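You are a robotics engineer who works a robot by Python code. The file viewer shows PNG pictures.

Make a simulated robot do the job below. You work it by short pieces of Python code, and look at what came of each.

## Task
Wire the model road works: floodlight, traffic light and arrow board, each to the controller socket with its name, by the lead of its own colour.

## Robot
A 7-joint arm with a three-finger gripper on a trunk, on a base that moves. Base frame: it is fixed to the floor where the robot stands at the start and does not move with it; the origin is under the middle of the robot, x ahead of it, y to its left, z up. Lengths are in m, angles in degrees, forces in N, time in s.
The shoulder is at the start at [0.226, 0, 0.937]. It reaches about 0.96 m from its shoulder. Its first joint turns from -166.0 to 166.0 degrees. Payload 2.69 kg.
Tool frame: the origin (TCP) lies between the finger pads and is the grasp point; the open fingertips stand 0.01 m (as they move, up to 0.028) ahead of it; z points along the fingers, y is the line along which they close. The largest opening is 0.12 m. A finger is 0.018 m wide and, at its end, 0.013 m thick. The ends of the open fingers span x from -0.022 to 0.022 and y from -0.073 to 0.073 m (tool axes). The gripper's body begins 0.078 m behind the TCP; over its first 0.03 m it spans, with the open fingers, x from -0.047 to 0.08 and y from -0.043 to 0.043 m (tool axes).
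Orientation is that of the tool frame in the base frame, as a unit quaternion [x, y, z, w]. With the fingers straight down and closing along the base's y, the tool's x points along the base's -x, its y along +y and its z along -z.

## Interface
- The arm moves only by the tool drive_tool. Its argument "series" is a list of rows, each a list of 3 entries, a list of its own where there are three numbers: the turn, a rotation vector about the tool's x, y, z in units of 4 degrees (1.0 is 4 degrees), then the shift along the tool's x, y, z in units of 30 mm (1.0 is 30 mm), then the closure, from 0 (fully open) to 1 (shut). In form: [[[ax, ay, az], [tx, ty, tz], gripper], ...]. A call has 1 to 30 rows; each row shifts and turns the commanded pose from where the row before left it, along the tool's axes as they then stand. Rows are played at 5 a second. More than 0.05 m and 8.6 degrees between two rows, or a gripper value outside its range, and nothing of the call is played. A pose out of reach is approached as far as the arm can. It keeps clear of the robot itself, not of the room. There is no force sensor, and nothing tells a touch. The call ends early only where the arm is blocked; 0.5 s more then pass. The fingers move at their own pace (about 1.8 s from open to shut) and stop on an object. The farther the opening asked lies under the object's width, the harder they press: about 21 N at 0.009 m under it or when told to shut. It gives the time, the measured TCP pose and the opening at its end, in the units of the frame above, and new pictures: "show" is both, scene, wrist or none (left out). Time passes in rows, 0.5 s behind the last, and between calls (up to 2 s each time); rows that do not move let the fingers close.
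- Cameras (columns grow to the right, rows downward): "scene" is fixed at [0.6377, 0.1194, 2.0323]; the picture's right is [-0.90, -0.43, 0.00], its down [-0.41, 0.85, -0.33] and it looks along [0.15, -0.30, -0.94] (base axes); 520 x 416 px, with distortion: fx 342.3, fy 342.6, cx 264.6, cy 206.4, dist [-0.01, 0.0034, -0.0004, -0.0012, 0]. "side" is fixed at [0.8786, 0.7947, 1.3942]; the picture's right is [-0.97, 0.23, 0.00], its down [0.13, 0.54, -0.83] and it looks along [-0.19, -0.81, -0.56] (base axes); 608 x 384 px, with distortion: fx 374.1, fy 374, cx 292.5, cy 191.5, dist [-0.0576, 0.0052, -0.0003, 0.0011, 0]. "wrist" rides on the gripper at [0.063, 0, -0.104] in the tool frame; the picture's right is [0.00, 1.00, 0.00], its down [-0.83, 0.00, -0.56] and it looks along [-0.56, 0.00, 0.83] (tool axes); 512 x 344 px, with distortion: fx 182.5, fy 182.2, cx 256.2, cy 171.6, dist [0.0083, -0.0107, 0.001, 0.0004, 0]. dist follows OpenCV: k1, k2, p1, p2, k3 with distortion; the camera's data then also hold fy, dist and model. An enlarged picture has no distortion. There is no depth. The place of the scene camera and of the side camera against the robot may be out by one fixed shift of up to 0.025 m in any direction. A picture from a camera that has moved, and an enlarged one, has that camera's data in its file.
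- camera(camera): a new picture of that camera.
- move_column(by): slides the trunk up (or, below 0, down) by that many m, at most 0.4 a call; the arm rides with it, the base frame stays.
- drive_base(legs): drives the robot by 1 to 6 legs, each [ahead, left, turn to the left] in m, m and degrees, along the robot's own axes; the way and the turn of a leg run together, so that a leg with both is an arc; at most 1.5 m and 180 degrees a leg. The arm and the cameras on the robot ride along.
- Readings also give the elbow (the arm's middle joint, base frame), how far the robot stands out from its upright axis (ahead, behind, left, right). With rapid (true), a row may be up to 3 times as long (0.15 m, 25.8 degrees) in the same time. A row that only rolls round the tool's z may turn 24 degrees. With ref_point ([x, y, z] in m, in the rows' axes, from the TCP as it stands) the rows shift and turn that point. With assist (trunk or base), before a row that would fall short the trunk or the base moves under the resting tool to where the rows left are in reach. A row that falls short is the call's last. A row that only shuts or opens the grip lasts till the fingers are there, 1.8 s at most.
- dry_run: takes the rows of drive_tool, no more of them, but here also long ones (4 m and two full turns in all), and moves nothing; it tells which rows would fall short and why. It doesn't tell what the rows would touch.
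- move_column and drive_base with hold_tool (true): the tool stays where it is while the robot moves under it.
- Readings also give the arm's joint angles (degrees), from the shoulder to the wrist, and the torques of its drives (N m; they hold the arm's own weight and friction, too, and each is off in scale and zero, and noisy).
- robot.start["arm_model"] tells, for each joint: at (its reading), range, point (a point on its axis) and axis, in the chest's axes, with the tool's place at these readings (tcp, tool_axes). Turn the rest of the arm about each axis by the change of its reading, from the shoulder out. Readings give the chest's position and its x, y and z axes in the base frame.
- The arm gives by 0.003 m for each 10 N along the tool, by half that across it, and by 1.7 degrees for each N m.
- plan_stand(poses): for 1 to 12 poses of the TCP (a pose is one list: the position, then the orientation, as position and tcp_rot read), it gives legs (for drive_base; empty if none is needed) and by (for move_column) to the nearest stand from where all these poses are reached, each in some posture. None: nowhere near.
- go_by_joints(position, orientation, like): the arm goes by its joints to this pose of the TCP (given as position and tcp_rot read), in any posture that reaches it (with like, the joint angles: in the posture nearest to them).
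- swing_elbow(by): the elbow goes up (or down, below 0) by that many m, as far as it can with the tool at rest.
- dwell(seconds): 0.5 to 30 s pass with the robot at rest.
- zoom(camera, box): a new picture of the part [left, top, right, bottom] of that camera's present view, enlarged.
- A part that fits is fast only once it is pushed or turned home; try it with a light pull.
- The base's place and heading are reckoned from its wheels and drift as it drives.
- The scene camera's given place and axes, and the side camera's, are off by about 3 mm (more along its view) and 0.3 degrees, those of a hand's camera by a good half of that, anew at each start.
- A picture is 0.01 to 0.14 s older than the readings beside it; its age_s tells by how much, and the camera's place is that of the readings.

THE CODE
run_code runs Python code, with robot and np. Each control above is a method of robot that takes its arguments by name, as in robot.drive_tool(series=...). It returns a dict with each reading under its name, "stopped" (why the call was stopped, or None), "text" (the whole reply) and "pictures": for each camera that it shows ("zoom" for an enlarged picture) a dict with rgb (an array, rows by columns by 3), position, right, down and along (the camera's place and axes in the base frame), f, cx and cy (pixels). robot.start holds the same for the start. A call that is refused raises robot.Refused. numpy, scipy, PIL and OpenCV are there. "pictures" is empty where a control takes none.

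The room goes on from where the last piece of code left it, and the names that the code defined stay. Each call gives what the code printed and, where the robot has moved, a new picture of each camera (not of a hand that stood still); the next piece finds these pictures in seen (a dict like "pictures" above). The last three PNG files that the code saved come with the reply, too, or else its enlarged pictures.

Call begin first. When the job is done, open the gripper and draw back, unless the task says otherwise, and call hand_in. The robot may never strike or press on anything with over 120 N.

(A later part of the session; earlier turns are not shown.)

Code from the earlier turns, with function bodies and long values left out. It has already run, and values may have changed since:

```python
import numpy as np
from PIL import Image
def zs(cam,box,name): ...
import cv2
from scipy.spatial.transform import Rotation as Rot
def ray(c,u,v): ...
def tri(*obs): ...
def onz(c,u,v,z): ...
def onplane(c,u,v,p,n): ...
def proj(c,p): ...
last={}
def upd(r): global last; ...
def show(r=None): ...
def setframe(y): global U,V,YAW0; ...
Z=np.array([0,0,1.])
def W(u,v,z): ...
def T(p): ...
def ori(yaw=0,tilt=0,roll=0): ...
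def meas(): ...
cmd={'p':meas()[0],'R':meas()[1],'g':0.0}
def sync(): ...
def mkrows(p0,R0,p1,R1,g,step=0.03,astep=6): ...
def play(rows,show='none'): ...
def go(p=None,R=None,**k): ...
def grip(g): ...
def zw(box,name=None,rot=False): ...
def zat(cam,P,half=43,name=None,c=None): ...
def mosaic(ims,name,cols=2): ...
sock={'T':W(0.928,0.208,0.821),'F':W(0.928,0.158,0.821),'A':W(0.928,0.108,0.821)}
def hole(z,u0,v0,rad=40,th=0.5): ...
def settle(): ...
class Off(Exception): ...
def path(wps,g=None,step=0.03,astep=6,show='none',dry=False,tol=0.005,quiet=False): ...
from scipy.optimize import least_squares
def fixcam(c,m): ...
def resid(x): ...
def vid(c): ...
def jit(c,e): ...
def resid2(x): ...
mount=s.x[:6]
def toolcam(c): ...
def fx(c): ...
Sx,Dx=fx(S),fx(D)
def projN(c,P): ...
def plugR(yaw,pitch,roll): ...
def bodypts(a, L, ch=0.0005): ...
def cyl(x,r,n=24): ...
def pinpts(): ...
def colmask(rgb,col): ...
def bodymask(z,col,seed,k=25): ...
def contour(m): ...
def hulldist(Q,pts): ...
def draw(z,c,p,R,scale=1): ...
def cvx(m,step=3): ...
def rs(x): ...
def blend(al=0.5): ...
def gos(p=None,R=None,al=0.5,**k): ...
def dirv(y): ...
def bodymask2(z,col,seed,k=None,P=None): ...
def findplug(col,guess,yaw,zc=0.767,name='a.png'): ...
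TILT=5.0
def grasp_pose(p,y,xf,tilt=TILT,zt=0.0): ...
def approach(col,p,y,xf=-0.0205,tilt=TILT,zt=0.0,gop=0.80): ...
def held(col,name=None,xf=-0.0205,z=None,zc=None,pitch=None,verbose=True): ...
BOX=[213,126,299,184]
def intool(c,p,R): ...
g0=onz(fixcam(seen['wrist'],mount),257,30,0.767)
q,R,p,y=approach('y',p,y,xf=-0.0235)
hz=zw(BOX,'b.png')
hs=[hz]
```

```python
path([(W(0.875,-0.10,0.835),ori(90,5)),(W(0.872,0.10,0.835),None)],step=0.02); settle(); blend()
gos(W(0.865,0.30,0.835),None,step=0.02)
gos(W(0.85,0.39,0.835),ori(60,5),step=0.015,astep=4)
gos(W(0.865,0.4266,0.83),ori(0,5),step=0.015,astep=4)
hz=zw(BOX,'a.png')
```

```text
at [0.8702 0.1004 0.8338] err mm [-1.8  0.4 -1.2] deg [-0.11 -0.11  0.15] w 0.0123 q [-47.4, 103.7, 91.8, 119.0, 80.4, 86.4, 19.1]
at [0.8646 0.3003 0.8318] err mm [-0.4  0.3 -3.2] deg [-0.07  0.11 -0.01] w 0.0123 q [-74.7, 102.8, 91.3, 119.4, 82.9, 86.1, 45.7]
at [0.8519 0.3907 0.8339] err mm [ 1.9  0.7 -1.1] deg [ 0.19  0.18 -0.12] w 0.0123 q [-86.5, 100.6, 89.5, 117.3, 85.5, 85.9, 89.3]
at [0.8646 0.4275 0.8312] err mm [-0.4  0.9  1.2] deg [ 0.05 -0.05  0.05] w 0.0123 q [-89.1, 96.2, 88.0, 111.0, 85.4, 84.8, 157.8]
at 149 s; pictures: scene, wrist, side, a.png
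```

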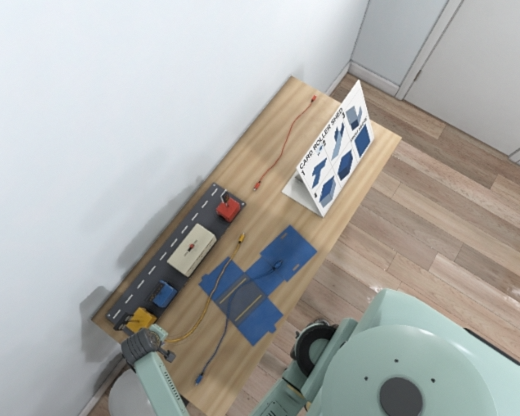

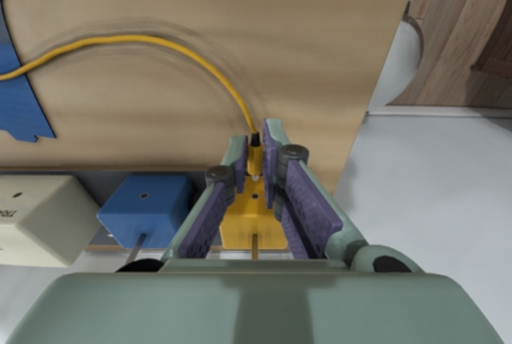

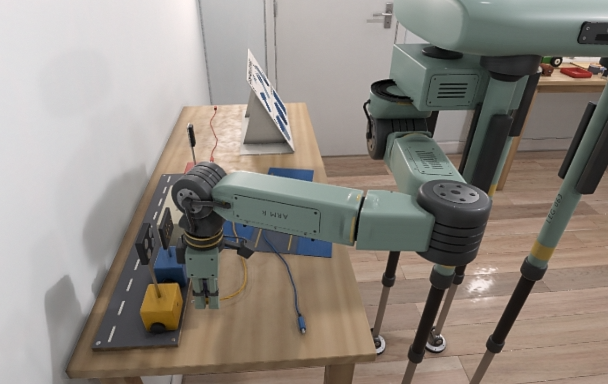

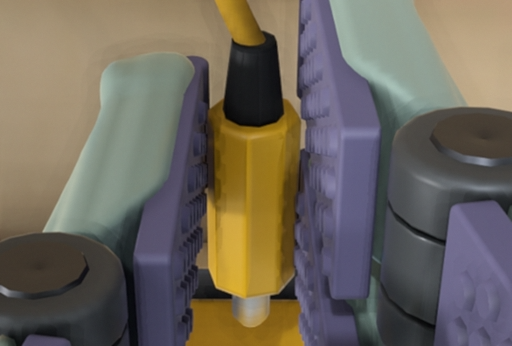

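```python
def tipfrom(z,u,v,zt=0.0257):
    return onplane(toolcam(z),u,v-7.4*z['f']/1086,[0,0,zt],[0,0,1])
TIP=tipfrom(hz,250.5,327); print(TIP*1000)
BOX2=[213,146,299,204]
def totip(k,du,dv=0,dz=0,R=None,**kw):
    R=ori(0,5) if R is None else R
    return go(sock[k]+W(du,dv,dz)-R.apply(TIP),R,**kw)
def up2(z,s=2): return cv2.resize(z['rgb'],None,fx=s,fy=s,interpolation=cv2.INTER_CUBIC)
def sidez(k,name='b.png',half=51):
    z=zat('side',sock[k]-0.012*U,half=half,c=fx(robot.camera(camera='side')['pictures']['side']))
    Image.fromarray(up2(z)).save(name); return fx(z)
def wristz(name='a.png'):
    z=zw(BOX2); Image.fromarray(up2(z)).save(name); return z
totip('y',-0.02); settle(); blend()
w1=wristz('c.png')
totip('y',-0.008,step=0.005); settle()
w2=wristz(); s2=sidez('y')
for w in (w1,w2):
    c=fixcam(w,mount); print(proj(c,sock['y'])*2, proj(toolcam(w),TIP)*2)
```

```text
[-33.1942  -0.0007  25.7   ]
at [0.8716 0.4254 0.8254] err mm [-0.6 -1.2 -0.6] deg [ 0.05 -0.05  0.05] w 0.0123 q [-87.9, 95.8, 88.7, 110.0, 85.9, 84.5, 157.7]
at [0.8836 0.4257 0.8253] err mm [-0.6 -1.  -0.7] deg [ 0.05 -0.05  0.05] w 0.0123 q [-86.1, 95.8, 88.9, 107.9, 86.0, 84.5, 158.0]
[510.182  581.4442] [501.     400.6014]
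[501.9881 467.131 ] [501.     400.6014]
at 151 s; pictures: scene, wrist, side, c.png, a.png, b.png
```

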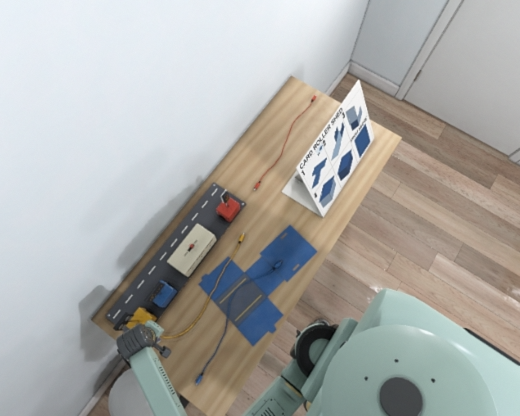

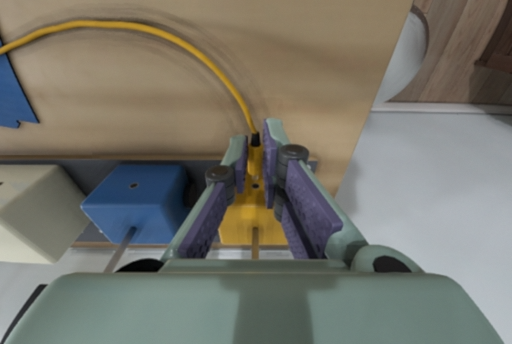

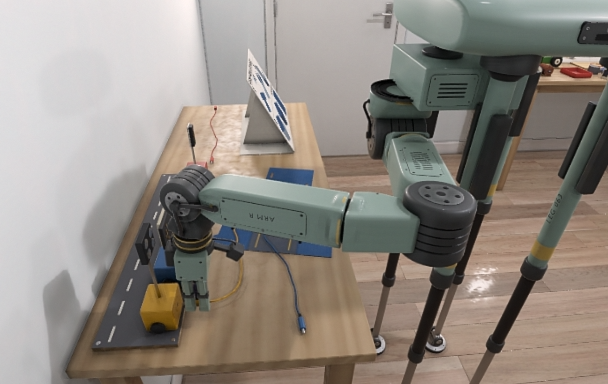

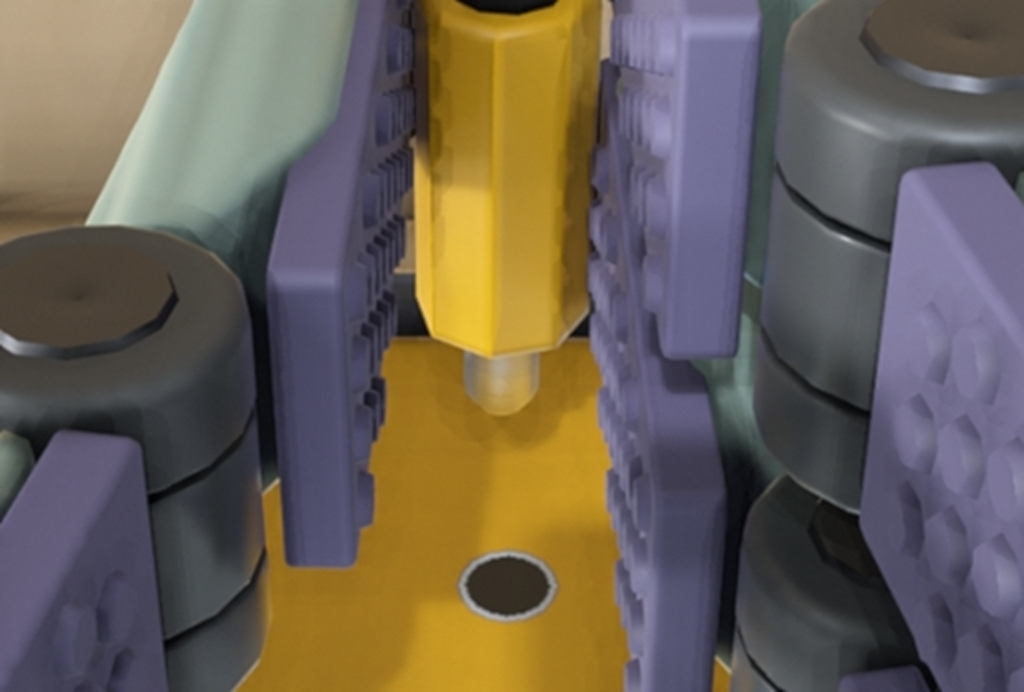

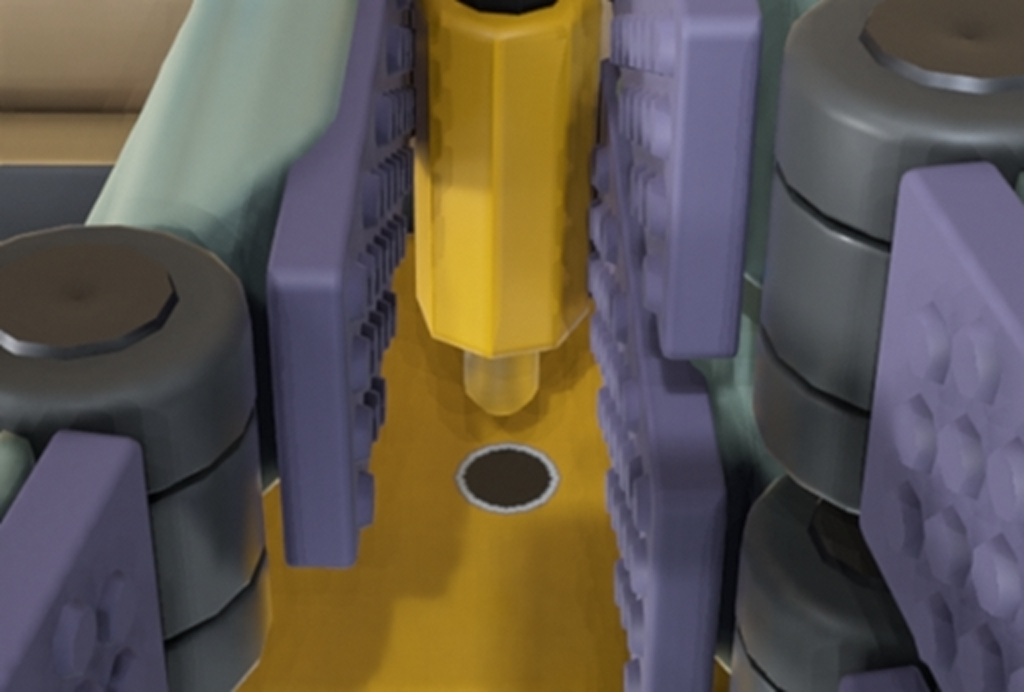

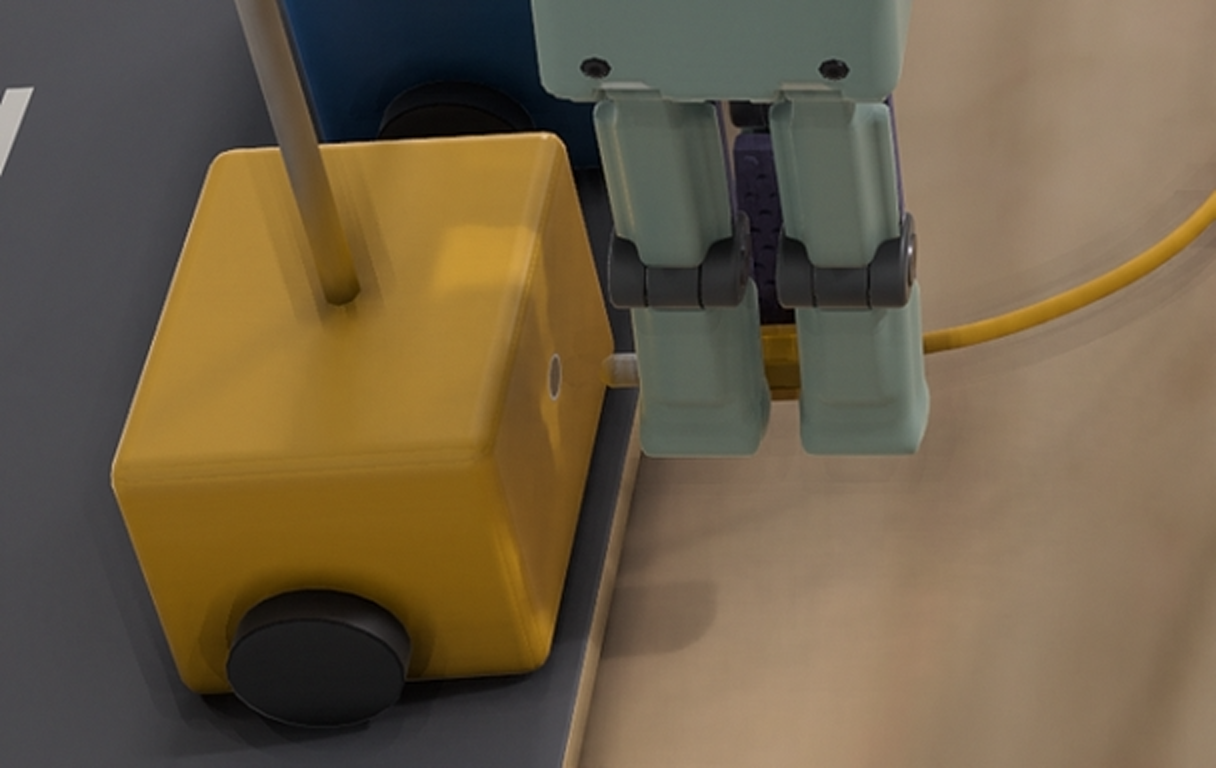

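```python
def rel(w,wh,wt=None,s=None,sh=None,st=None):
    tipw=cmd['p']+cmd['R'].apply(TIP); cw=toolcam(w)
    wt=proj(cw,TIP) if wt is None else np.array(wt)/2
    def rs(d):
        r=list(proj(cw,TIP+cmd['R'].inv().apply(d))-proj(cw,TIP)-(np.array(wh)/2-wt))
        if s is not None: r+=list(proj(s,tipw+d)-proj(s,tipw)-(np.array(sh)-st)/2)
        else: r+=[(T(tipw+d)[0]-T(sock['y'])[0])*1000]
        return r
    o=least_squares(rs,np.array([0.008,0,0]),x_scale=0.001); print('hole - tip mm',T(o.x)*1000,'res',o.fun); return o.x
d=rel(w2,(508,478),None,s2,(555,377),(604,370.5))
rel(w2,(508,478)); print(last['joint torques'])
```

```text
hole - tip mm [ 8.0296  0.5503 -0.1175] res [ 0.0653 -0.1195 -0.1983 -0.2186]
hole - tip mm [ 8.      0.5404 -0.0596] res [ 0. -0. -0.]
[-0.56, 16.64, -10.02, -0.06, -0.04, 0.03, 0.28]
at 151 s; pictures: none, as the robot has not moved
```

```python
AM=robot.start['arm_model']
def fk(r=None):
    r=r or last; q=np.radians(np.array(r['joint angles'])-AM['at'])
    Rk=Rot.identity(); t=np.zeros(3); ax=[];pt=[]
    for i in range(7):
        a=np.array(AM['axis'][i]); a=a/np.linalg.norm(a); p=np.array(AM['point'][i])
        aw=Rk.apply(a); pw=Rk.apply(p)+t; ax.append(aw);pt.append(pw)
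        Ri=Rot.from_rotvec(aw*q[i]); t=Ri.apply(t-pw)+pw; Rk=Ri*Rk
    tcp=Rk.apply(AM['tcp'])+t
    C=np.array(r['chest axes']); 
    if C[0,1]>0 and r['robot x, y, heading'][2]<0: C=C.T
    C=C.T
    return C@tcp+r['chest position'],np.array(ax)@C.T,np.array(pt)@C.T+r['chest position']
def force(t0):
    tcp,ax,pt=fk(); P=tcp+cmd['R'].apply(TIP)
    J=np.cross(ax,P-pt); w=np.array([1,1,1,1,2,2,2.])
    return T(np.linalg.lstsq(J*w[:,None],(np.array(last['joint torques'])-t0)*w,rcond=None)[0])
print(T(fk()[0]),T(cmd['p']))
def step(du=0,dv=0,dz=0,t0=None):
    go(cmd['p']+W(du,dv,dz),None,step=0.002,tol=0.008,quiet=True)
    s='cmd %s fk %s meas %s'%(T(cmd['p']),T(fk()[0]),T(meas()[0]))
    F=None
    if t0 is not None: F=force(t0); s+=' push N %s'%np.round(F,1)
    print(s,'w',last['gripper_width']); return F
step(0.004,0.00055,-0.0001); t0=np.array(last['joint torques']); ims=[zw(BOX2)]
for i in range(5):
    F=step(0.002,t0=t0); ims.append(zw(BOX2))
    if F[0]>8: break
mosaic(ims,'a.png',3); s3=sidez('y'); zs('side',[130,215,240,300],'c.png');
```

```text
[0.8845 0.4241 0.8252] [0.8842 0.4266 0.826 ]
cmd [0.8882 0.4272 0.8259] fk [0.8889 0.426  0.8263] meas [0.8884 0.4276 0.8268] w 0.0123
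cmd [0.8902 0.4272 0.8259] fk [0.8909 0.4259 0.8261] meas [0.8906 0.4269 0.8273] push N [-0.2  0.6 -0.3] w 0.0123
cmd [0.8922 0.4272 0.8259] fk [0.8924 0.4252 0.8256] meas [0.8931 0.4275 0.8271] push N [0.8 0.8 0.8] w 0.0123
cmd [0.8942 0.4272 0.8259] fk [0.8941 0.425  0.8263] meas [0.8949 0.4276 0.8261] push N [2.6 1.  1.6] w 0.0123
cmd [0.8962 0.4272 0.8259] fk [0.895  0.4256 0.8258] meas [0.8949 0.4278 0.8273] push N [5.  1.1 1.9] w 0.0123
cmd [0.8982 0.4272 0.8259] fk [0.8956 0.4269 0.8275] meas [0.8968 0.4273 0.8271] push N [7.  1.3 0.9] w 0.0123
at 155 s; pictures: scene, wrist, side, a.png, b.png, c.png
```

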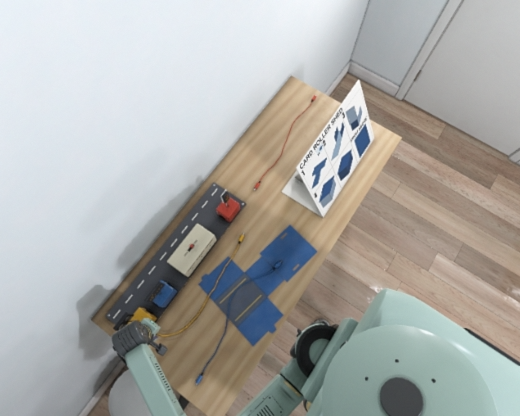

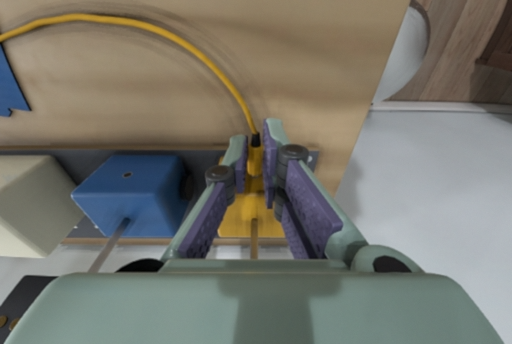

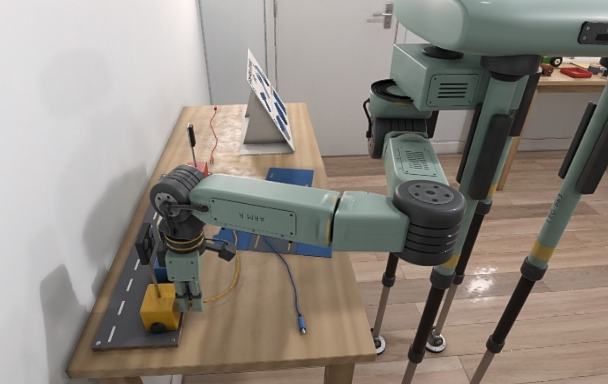

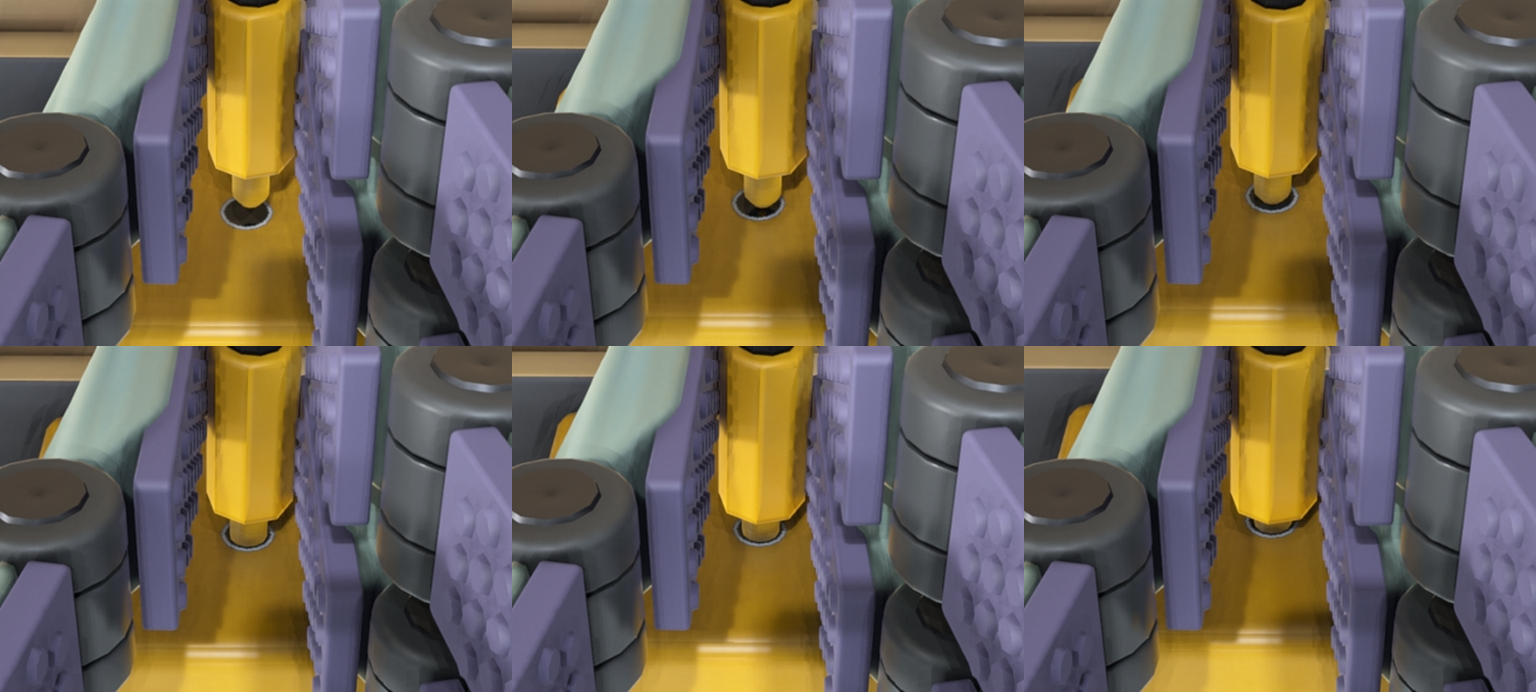

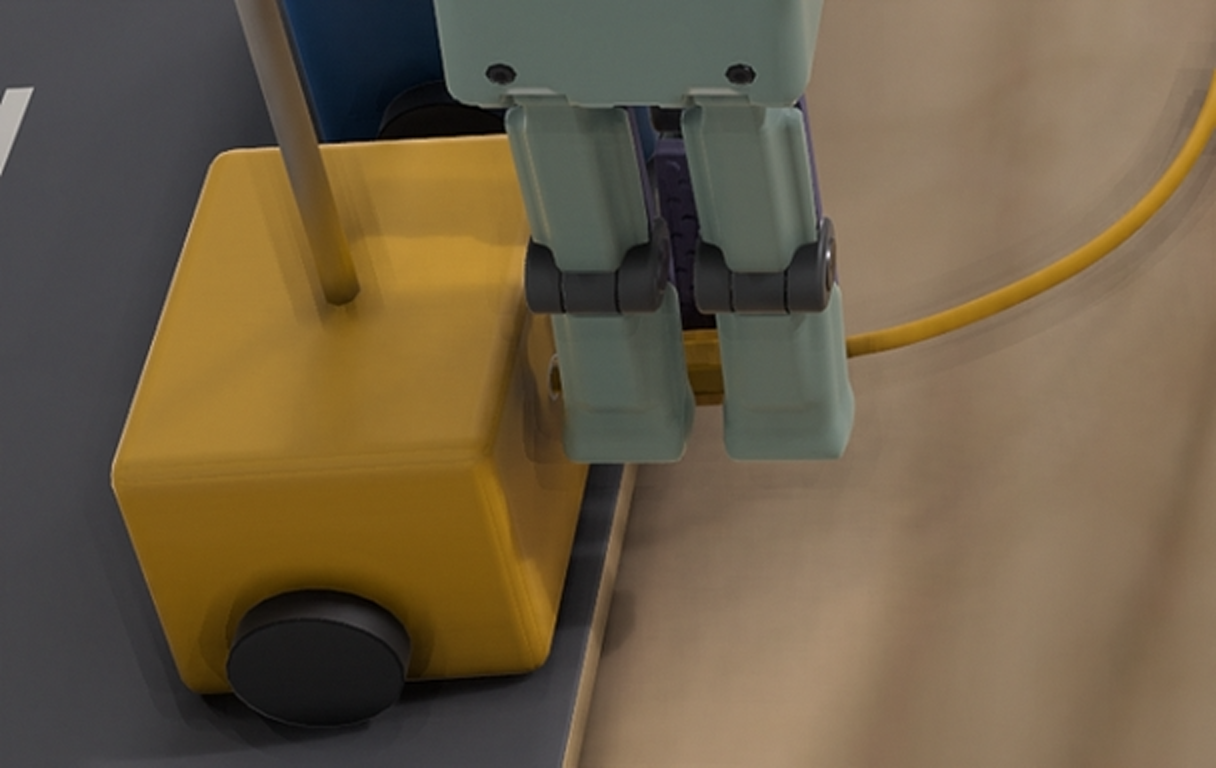

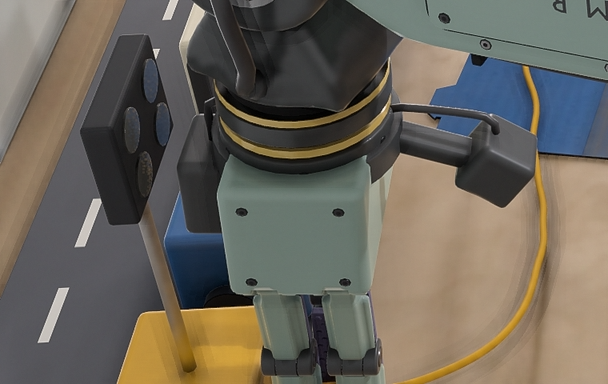

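```python
ims=[]
for i in range(6):
    F=step(0.0015,-0.0005 if i==0 else 0,-0.0003 if i==0 else 0,t0=t0); ims.append(zw(BOX2))
    if F[0]>14: break
mosaic(ims,'a.png',3); s3=sidez('y'); zs('side',[130,215,240,300],'c.png');
```

```text
cmd [0.8997 0.4267 0.8256] fk [0.8959 0.4271 0.8277] meas [0.8984 0.4258 0.8257] push N [8.7 1.2 0.3] w 0.0123
cmd [0.9012 0.4267 0.8256] fk [0.8983 0.4267 0.8272] meas [0.9004 0.425  0.8262] push N [ 8.4  1.1 -0.3] w 0.0123
cmd [0.9027 0.4267 0.8256] fk [0.8994 0.427  0.8274] meas [0.9011 0.4259 0.8271] push N [ 8.3  1.5 -0.1] w 0.0123
cmd [0.9042 0.4267 0.8256] fk [0.9007 0.4268 0.8273] meas [0.9017 0.4277 0.8272] push N [8.9 1.2 1.3] w 0.0123
cmd [0.9057 0.4267 0.8256] fk [0.9006 0.4269 0.8272] meas [0.9017 0.4276 0.8272] push N [13.9  0.8 -0.2] w 0.0123
cmd [0.9072 0.4267 0.8256] fk [0.901  0.4277 0.8272] meas [0.902  0.4269 0.8267] push N [16.2  0.6  0.2] w 0.0123
at 158 s; pictures: scene, wrist, side, a.png, b.png, c.png
```

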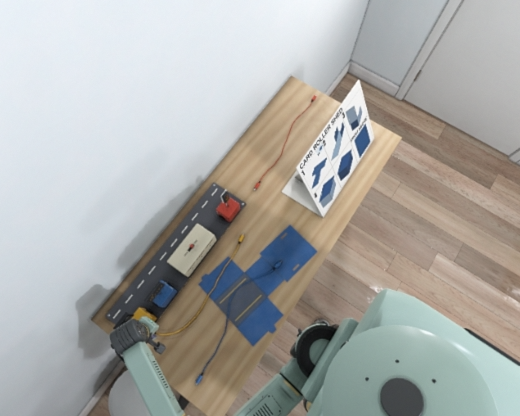

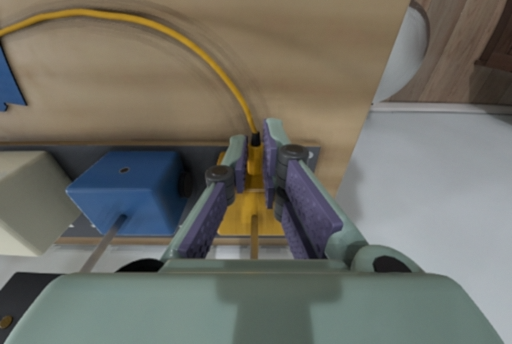

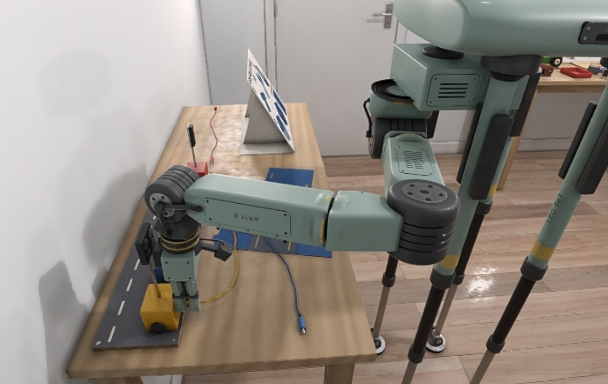

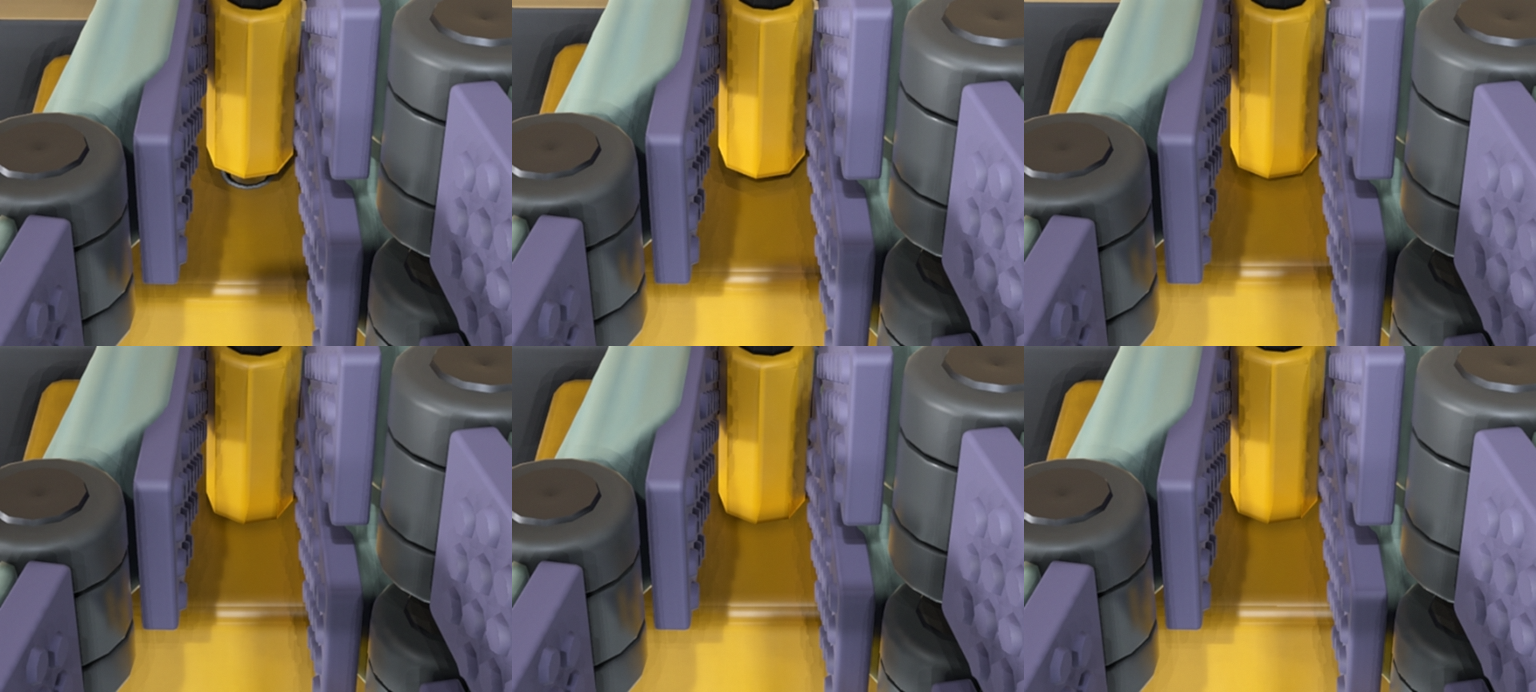

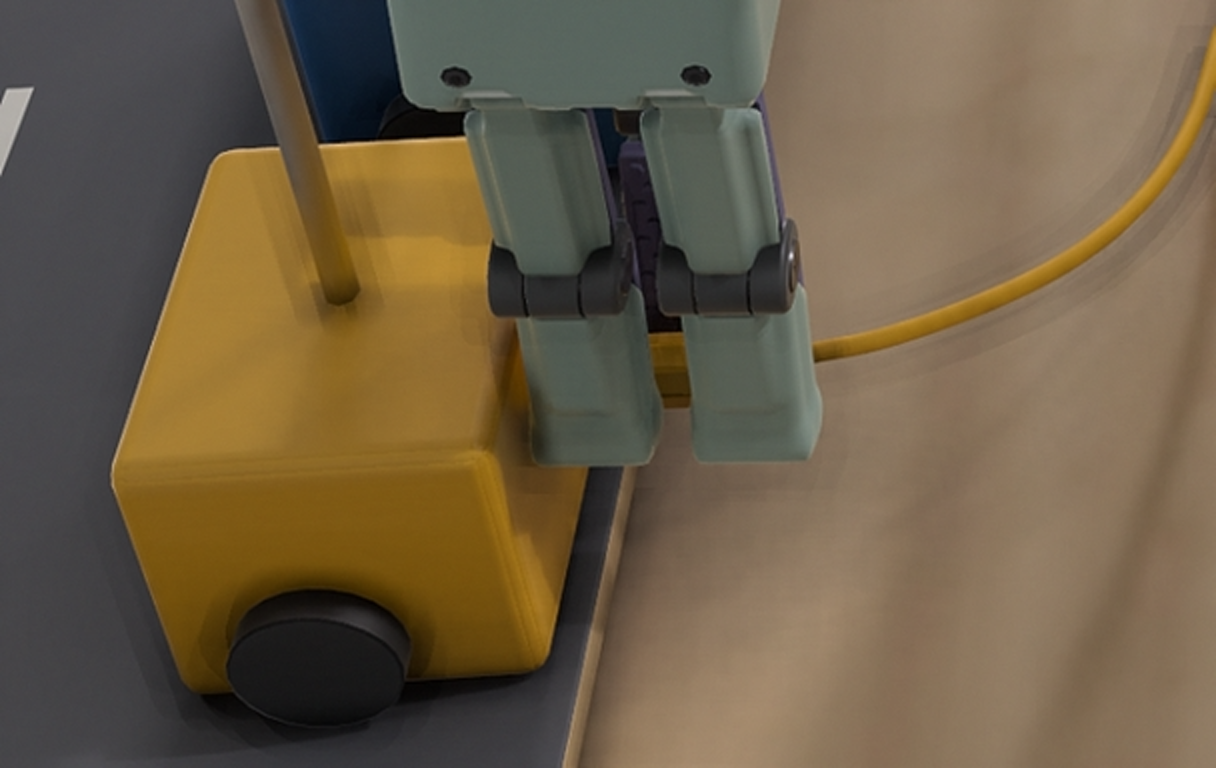

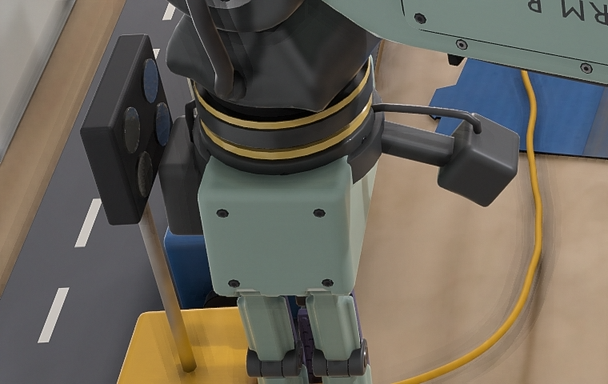

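```python
def finish(k,back,t0):
    step(-back,t0=t0); a=zw(BOX2)
    step(-0.0017,t0=t0); b=zw(BOX2)
    step(0.0017+back-0.001,t0=t0)
    step(-(back-0.0015),t0=t0); c=zw(BOX2)
    grip(0.80); d=zw(BOX2)
    go(cmd['p']+W(-0.004,0,0.04),None,step=0.01); settle(); blend()
    e=zat('wrist',sock[k]-0.012*U); 
    mosaic([a,b,c,d,e],'a.png',3); return sidez(k)
s4=finish('y',0.006,t0)
```

```text
cmd [0.9012 0.4267 0.8256] fk [0.902  0.4275 0.8253] meas [0.9017 0.4268 0.8262] push N [0.7 0.6 2.9] w 0.0123
cmd [0.8995 0.4267 0.8256] fk [0.9024 0.427  0.8259] meas [0.9024 0.4266 0.8256] push N [-2.4 -0.6  3.7] w 0.0123
cmd [0.9062 0.4267 0.8256] fk [0.9025 0.4272 0.8246] meas [0.9026 0.4266 0.8259] push N [9.7 0.8 1.5] w 0.0123
cmd [0.9017 0.4267 0.8256] fk [0.9022 0.426  0.8265] meas [0.9025 0.4266 0.8257] push N [0.6 0.2 2.8] w 0.0123
w 0.0242
at [0.8987 0.4255 0.8671] err mm [ 1.  -1.2  1.5] deg [ 0.05 -0.06  0.16] w 0.0242 q [-83.8, 98.8, 85.5, 104.1, 82.1, 87.6, 159.0]
at 163 s; pictures: scene, wrist, side, a.png, b.png
```

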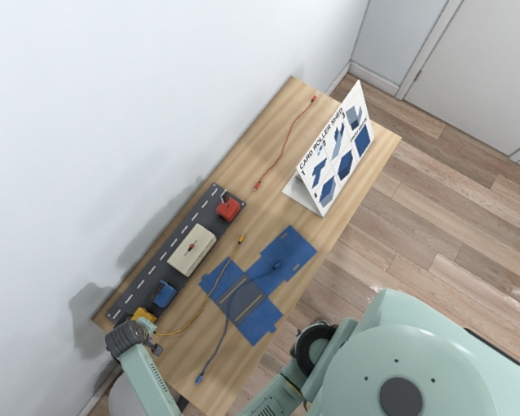

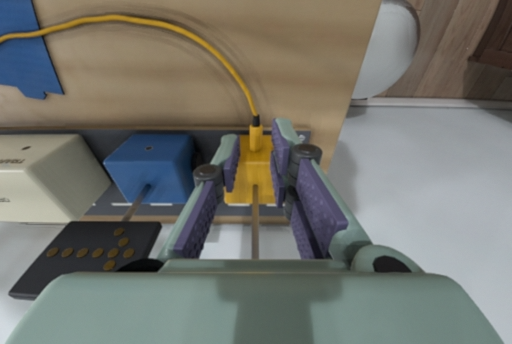

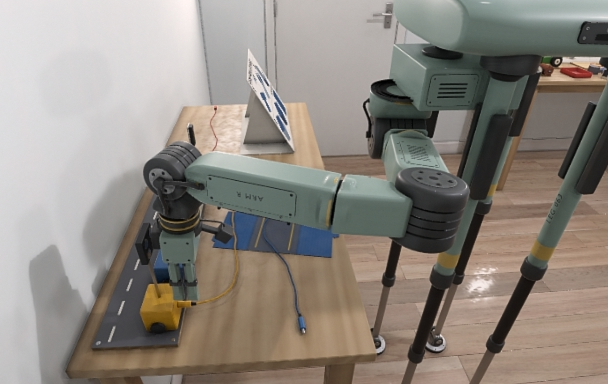

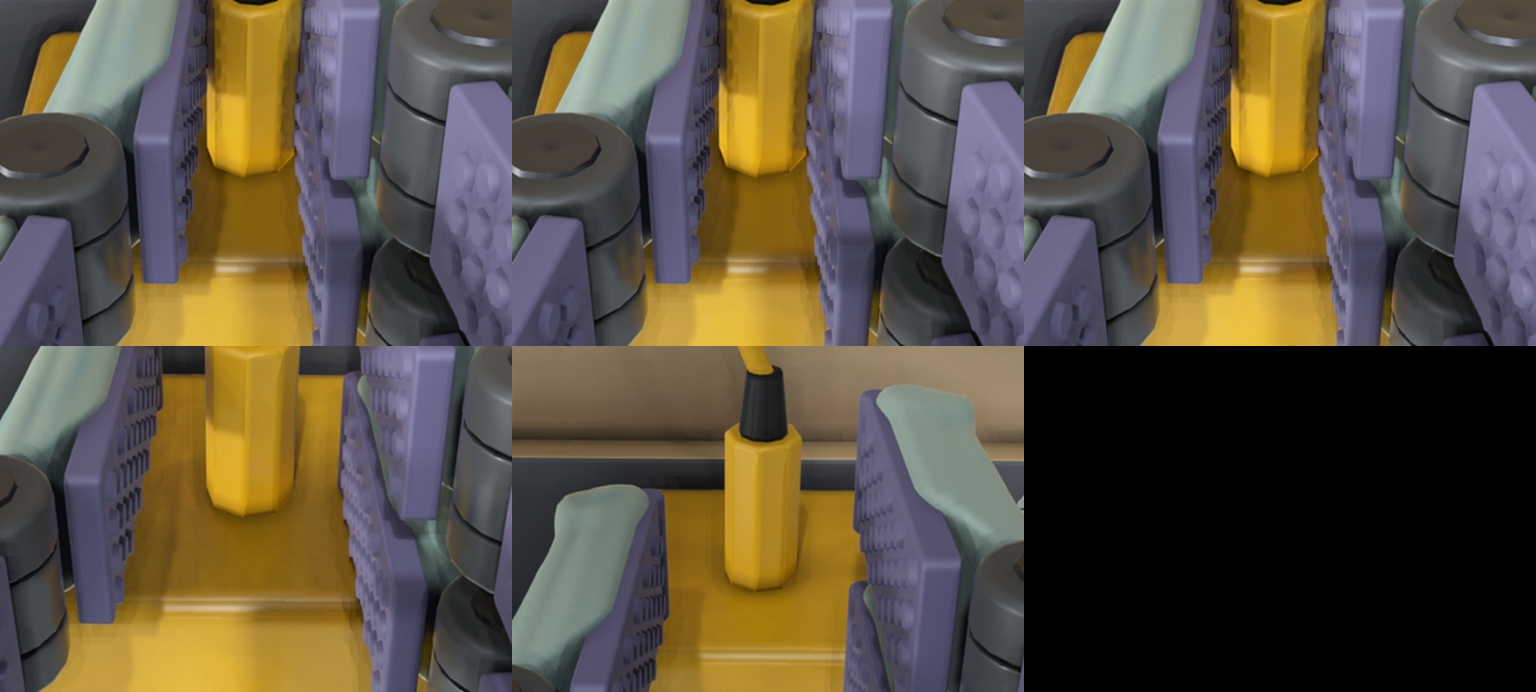

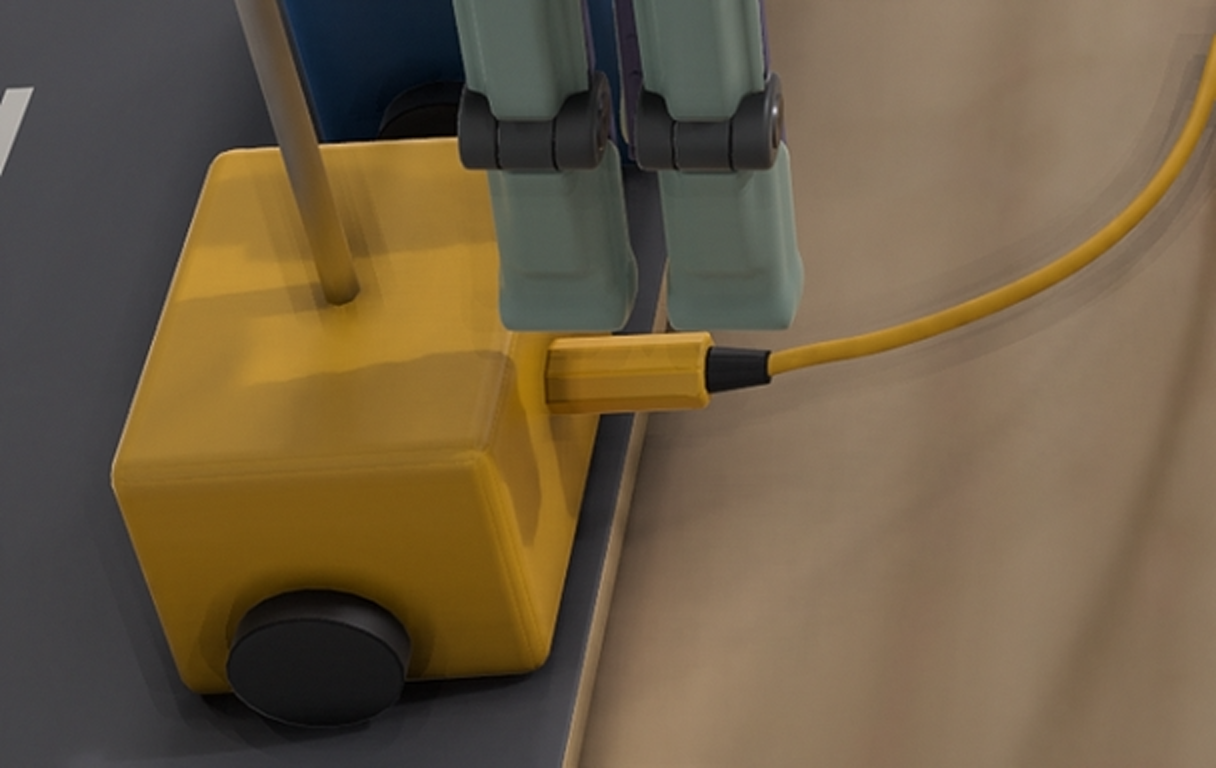

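```python
gos(W(0.86,0.40,0.89),ori(0,5))
gos(W(0.85,0.02,0.87),ori(-60,5),step=0.04)
g0=onz(Sx,241,238,0.767)
p,y=findplug('y',g0,-90)
def fkq(q,chest=None):
    q=np.radians(np.array(q)-AM['at']); Rk=Rot.identity(); t=np.zeros(3); pts=[]
    for i in range(7):
        a=np.array(AM['axis'][i]); a=a/np.linalg.norm(a); pw=Rk.apply(AM['point'][i])+t; pts.append(pw)
        Ri=Rot.from_rotvec(Rk.apply(a)*q[i]); t=Ri.apply(t-pw)+pw; Rk=Ri*Rk
    C=Rot.from_euler('z',last['robot x, y, heading'][2],degrees=True); ch=np.array(last['chest position']) if chest is None else chest
    return C.apply(Rk.apply(AM['tcp'])+t)+ch, C*Rk*Rot.from_matrix(np.array(AM['tool_axes']).T), C.apply(np.array(pts))+ch
def ik(p,R,q0,q3,chest=None):
    def rs(q):
        a,b,_=fkq(q,chest); return np.r_[(a-p)*100,(b*R.inv()).as_rotvec()*30,(q[2]-q3)*0.3]
    s=least_squares(rs,q0); return s.x,s.cost,T(fkq(s.x,chest)[2][3])
q,R=grasp_pose(p,y,-0.0235)
for dz in (0,-0.1):
  for q3 in (60,75,90,105,120,135):
    s,c,e=ik(q,R,np.array(last['joint angles'])+[0,0,0,0,0,0,25],q3,np.array(last['chest position'])+[0,0,dz]); print(dz,np.round(s),round(c,3),e)
```

```text
at [0.8594 0.4012 0.8906] err mm [-0.6  1.2  0.6] deg [ 0.16 -0.05  0.17] w 0.0242 q [-88.6, 100.7, 81.7, 113.1, 79.1, 88.8, 154.2]
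at [0.849  0.0187 0.8707] err mm [-1.  -1.3  0.7] deg [ 0.13 -0.21 -0.44] w 0.0242 q [-42.5, 101.0, 83.1, 121.7, 78.8, 85.5, 160.5]
plug front [ 0.8609 -0.0194  0.767 ] yaw -78.2 rms 1.31
0 [-28.  49.  60. 120. 119. 126. 189.] 0.0 [0.7205 0.279  0.8011]
0 [-36.  66.  75. 120. 105. 109. 181.] 0.0 [0.7438 0.3417 0.8842]
0 [-40.  90.  90. 120.  90.  85. 178.] 0.0 [0.7563 0.3747 1.023 ]
0 [-36. 114. 105. 120.  75.  61. 181.] 0.0 [0.7446 0.3422 1.1624]
0 [-28. 131. 120. 120.  59.  44. 190.] 0.0 [0.7215 0.2796 1.2462]
0 [-17. 141. 135. 120.  42.  35. 202.] 0.0 [0.7004 0.2222 1.2871]
-0.1 [-29.  70.  60. 118.  96. 120. 177.] 0.0 [0.7726 0.3141 0.8199]
-0.1 [-38.  91.  75. 118.  82.  98. 177.] 0.0 [0.7618 0.3658 0.939 ]
-0.1 [-41. 116.  90. 118.  66.  73. 184.] 0.0 [0.7225 0.3582 1.0843]
-0.1 [-38. 137. 105. 118.  47.  55. 197.] 0.0 [0.6757 0.2988 1.1829]
-0.1 [-29. 150. 120. 118.  31.  47. 210.] 0.0 [0.6436 0.2416 1.2262]
-0.1 [-18. 156. 135. 118.  18.  43. 221.] 0.0 [0.6238 0.2003 1.244 ]
at 167 s; pictures: scene, wrist, side, a.png
```

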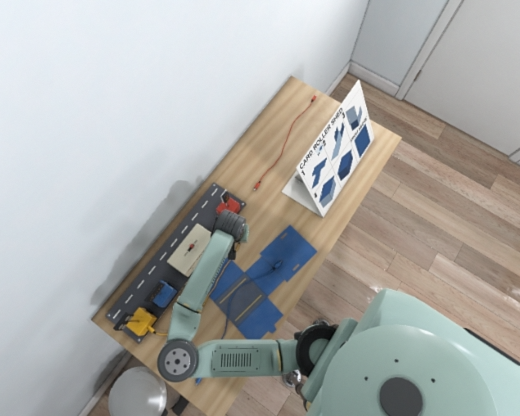

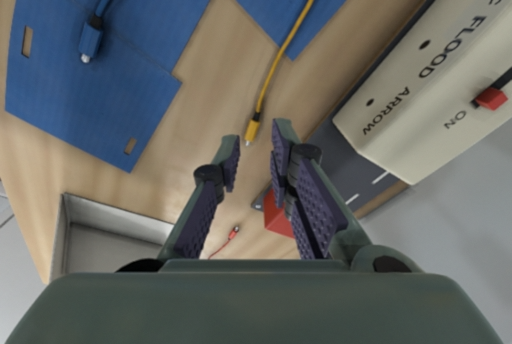

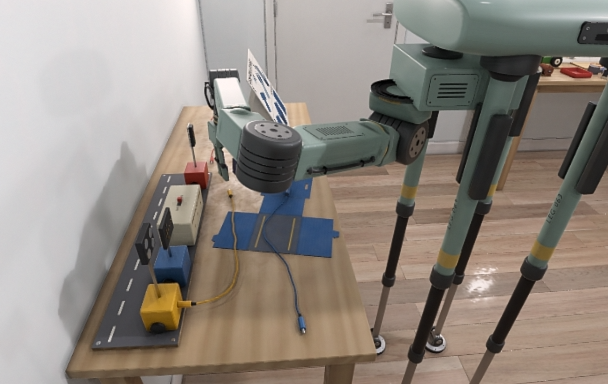

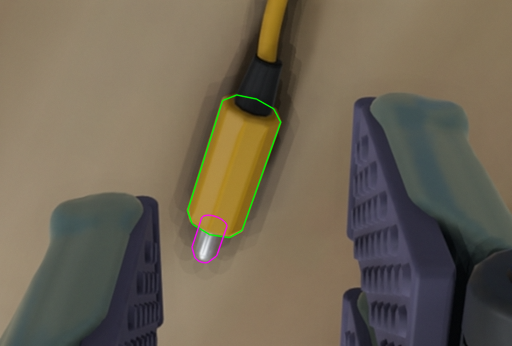

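```python
def approach(col,p,y,xf=-0.0235,tilt=TILT,zt=0.0,gop=0.78,ymin=-999,glow=0.84):
    def gp(p,y):
        yt=max(y,ymin); return grasp_pose(p-0.013*dirv(y)+0.013*dirv(yt),yt,xf,tilt,zt)
    q,R=gp(p,y)
    gos(q+0.05*Z,R,g=gop)
    gos(q+0.016*Z,R,step=0.015)
    p2,y2=findplug(col,p-0.013*dirv(y),y,zc=0.767+zt)
    p=p+0.65*(p2-p); y=y2
    q,R=gp(p,y)
    go(q+0.012*Z,R,g=glow)
    go(q+0.004*Z,R); print(last['joint torques'])
    go(q+0.001*Z,R); print(last['joint torques'])
    go(q-0.0005*Z,R); print(last['joint torques'])
    return q,R,p,y
q,R,p,y=approach('y',p,y,ymin=-69,glow=0.82)
hz=zw(BOX,'b.png')
```

```text
at [0.8528 0.0038 0.8393] err mm [-1.  -1.3  0.2] deg [-0.06  0.03  0.11] w 0.0268 q [-39.7, 98.1, 86.9, 120.3, 82.4, 83.7, 168.1]
at [0.8539 0.0056 0.8042] err mm [ 0.2  0.5 -0.9] deg [-0.    0.12  0.1 ] w 0.0268 q [-39.6, 95.9, 91.0, 120.8, 86.4, 81.2, 167.7]
plug front [ 0.8611 -0.0203  0.767 ] yaw -78.1 rms 2.77
at [0.8539 0.0042 0.8012] err mm [-0.  -0.2  0.1] deg [ 0.05 -0.05 -0.3 ] w 0.0215 q [-39.4, 95.6, 91.4, 120.7, 86.9, 81.0, 168.1]
at [0.8535 0.0053 0.7924] err mm [-0.4  0.9 -0.7] deg [ 0.05 -0.05 -0.3 ] w 0.0215 q [-39.5, 95.1, 92.4, 120.8, 87.9, 80.4, 168.1]
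[0.4, 14.73, -9.42, 0.05, -0.1, -0.04, 0.29]
at [0.8535 0.0044 0.7903] err mm [-0.4 -0.   0.2] deg [ 0.05 -0.05 -0.3 ] w 0.0215 q [-39.4, 94.9, 92.7, 120.8, 88.1, 80.3, 168.0]
[-0.33, 14.33, -9.66, 0.55, 0.02, -0.14, 0.33]
at [0.8536 0.0044 0.7898] err mm [-0.3 -0.   1.2] deg [ 0.05 -0.05 -0.3 ] w 0.0215 q [-39.4, 94.9, 92.8, 120.8, 88.3, 80.2, 168.0]
[0.19, 14.37, -8.14, 0.32, -0.03, -0.09, 0.27]
at 173 s; pictures: scene, wrist, side, a.png, b.png
```

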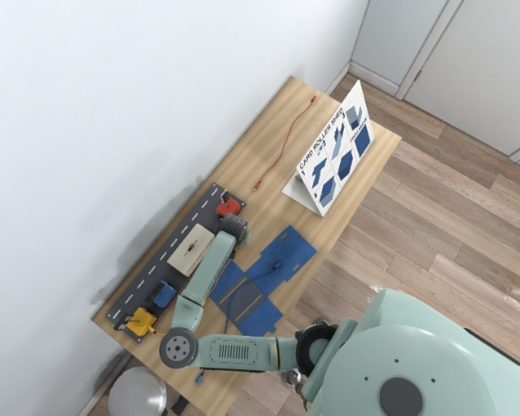

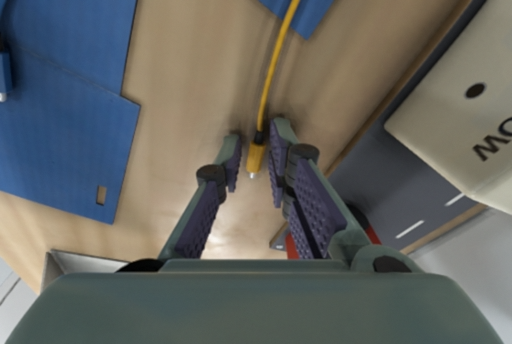

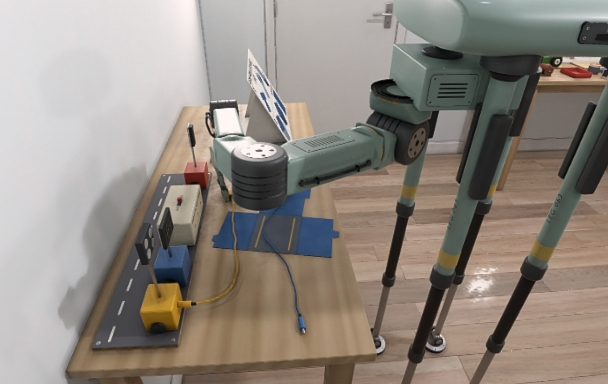

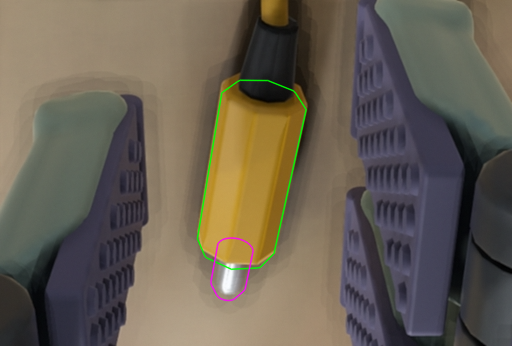

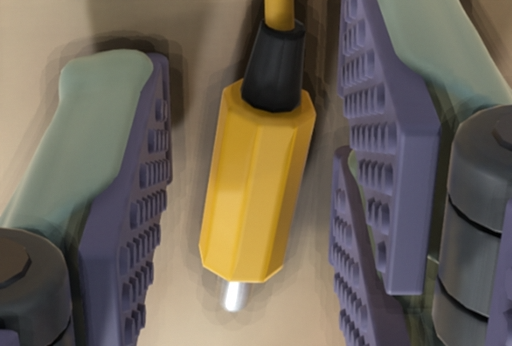

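```python
def reshift(q,R,dx,dy=0):
    d=R.apply([dx,dy,0]); d[2]=0
    go(q+0.002*Z,R,quiet=True); q=q+d; go(q+0.002*Z,R,quiet=True); go(q-0.0007*Z,R); print(last['joint torques']); return q
def closelift(q,R):
    hs=[zw(BOX)]
    grip(1.0); settle(); print(last['gripper_width'],last['joint torques']); hs.append(zw(BOX))
    go(q+0.004*Z,R); hs.append(zw(BOX))
    go(q+0.04*Z,R,step=0.01); hs.append(zw(BOX))
    mosaic(hs,'a.png')
q=reshift(q,R,0.0016)
closelift(q,R)
```

```text
at [0.8534 0.0065 0.7901] err mm [0.1 0.6 1.7] deg [-0.11 -0.09 -0.3 ] w 0.0211 q [-39.7, 94.9, 92.8, 120.9, 88.3, 80.2, 168.1]
[-0.03, 12.98, -7.3, 0.36, 0.09, 0.01, 0.25]
w 0.0122
0.0122 [0.16, 13.23, -8.44, 1.04, -0.53, -0.16, 0.27]
at [0.8537 0.0056 0.7941] err mm [ 0.4 -0.3  1. ] deg [-0.11 -0.09 -0.3 ] w 0.0122 q [-39.5, 95.2, 92.4, 120.9, 87.9, 80.4, 168.1]
at [0.8531 0.0066 0.831 ] err mm [-0.3  0.7  1.9] deg [-0.05  0.01 -0.31] w 0.0122 q [-40.0, 97.7, 88.0, 120.6, 83.4, 82.9, 168.7]
at 177 s; pictures: scene, wrist, side, a.png
```

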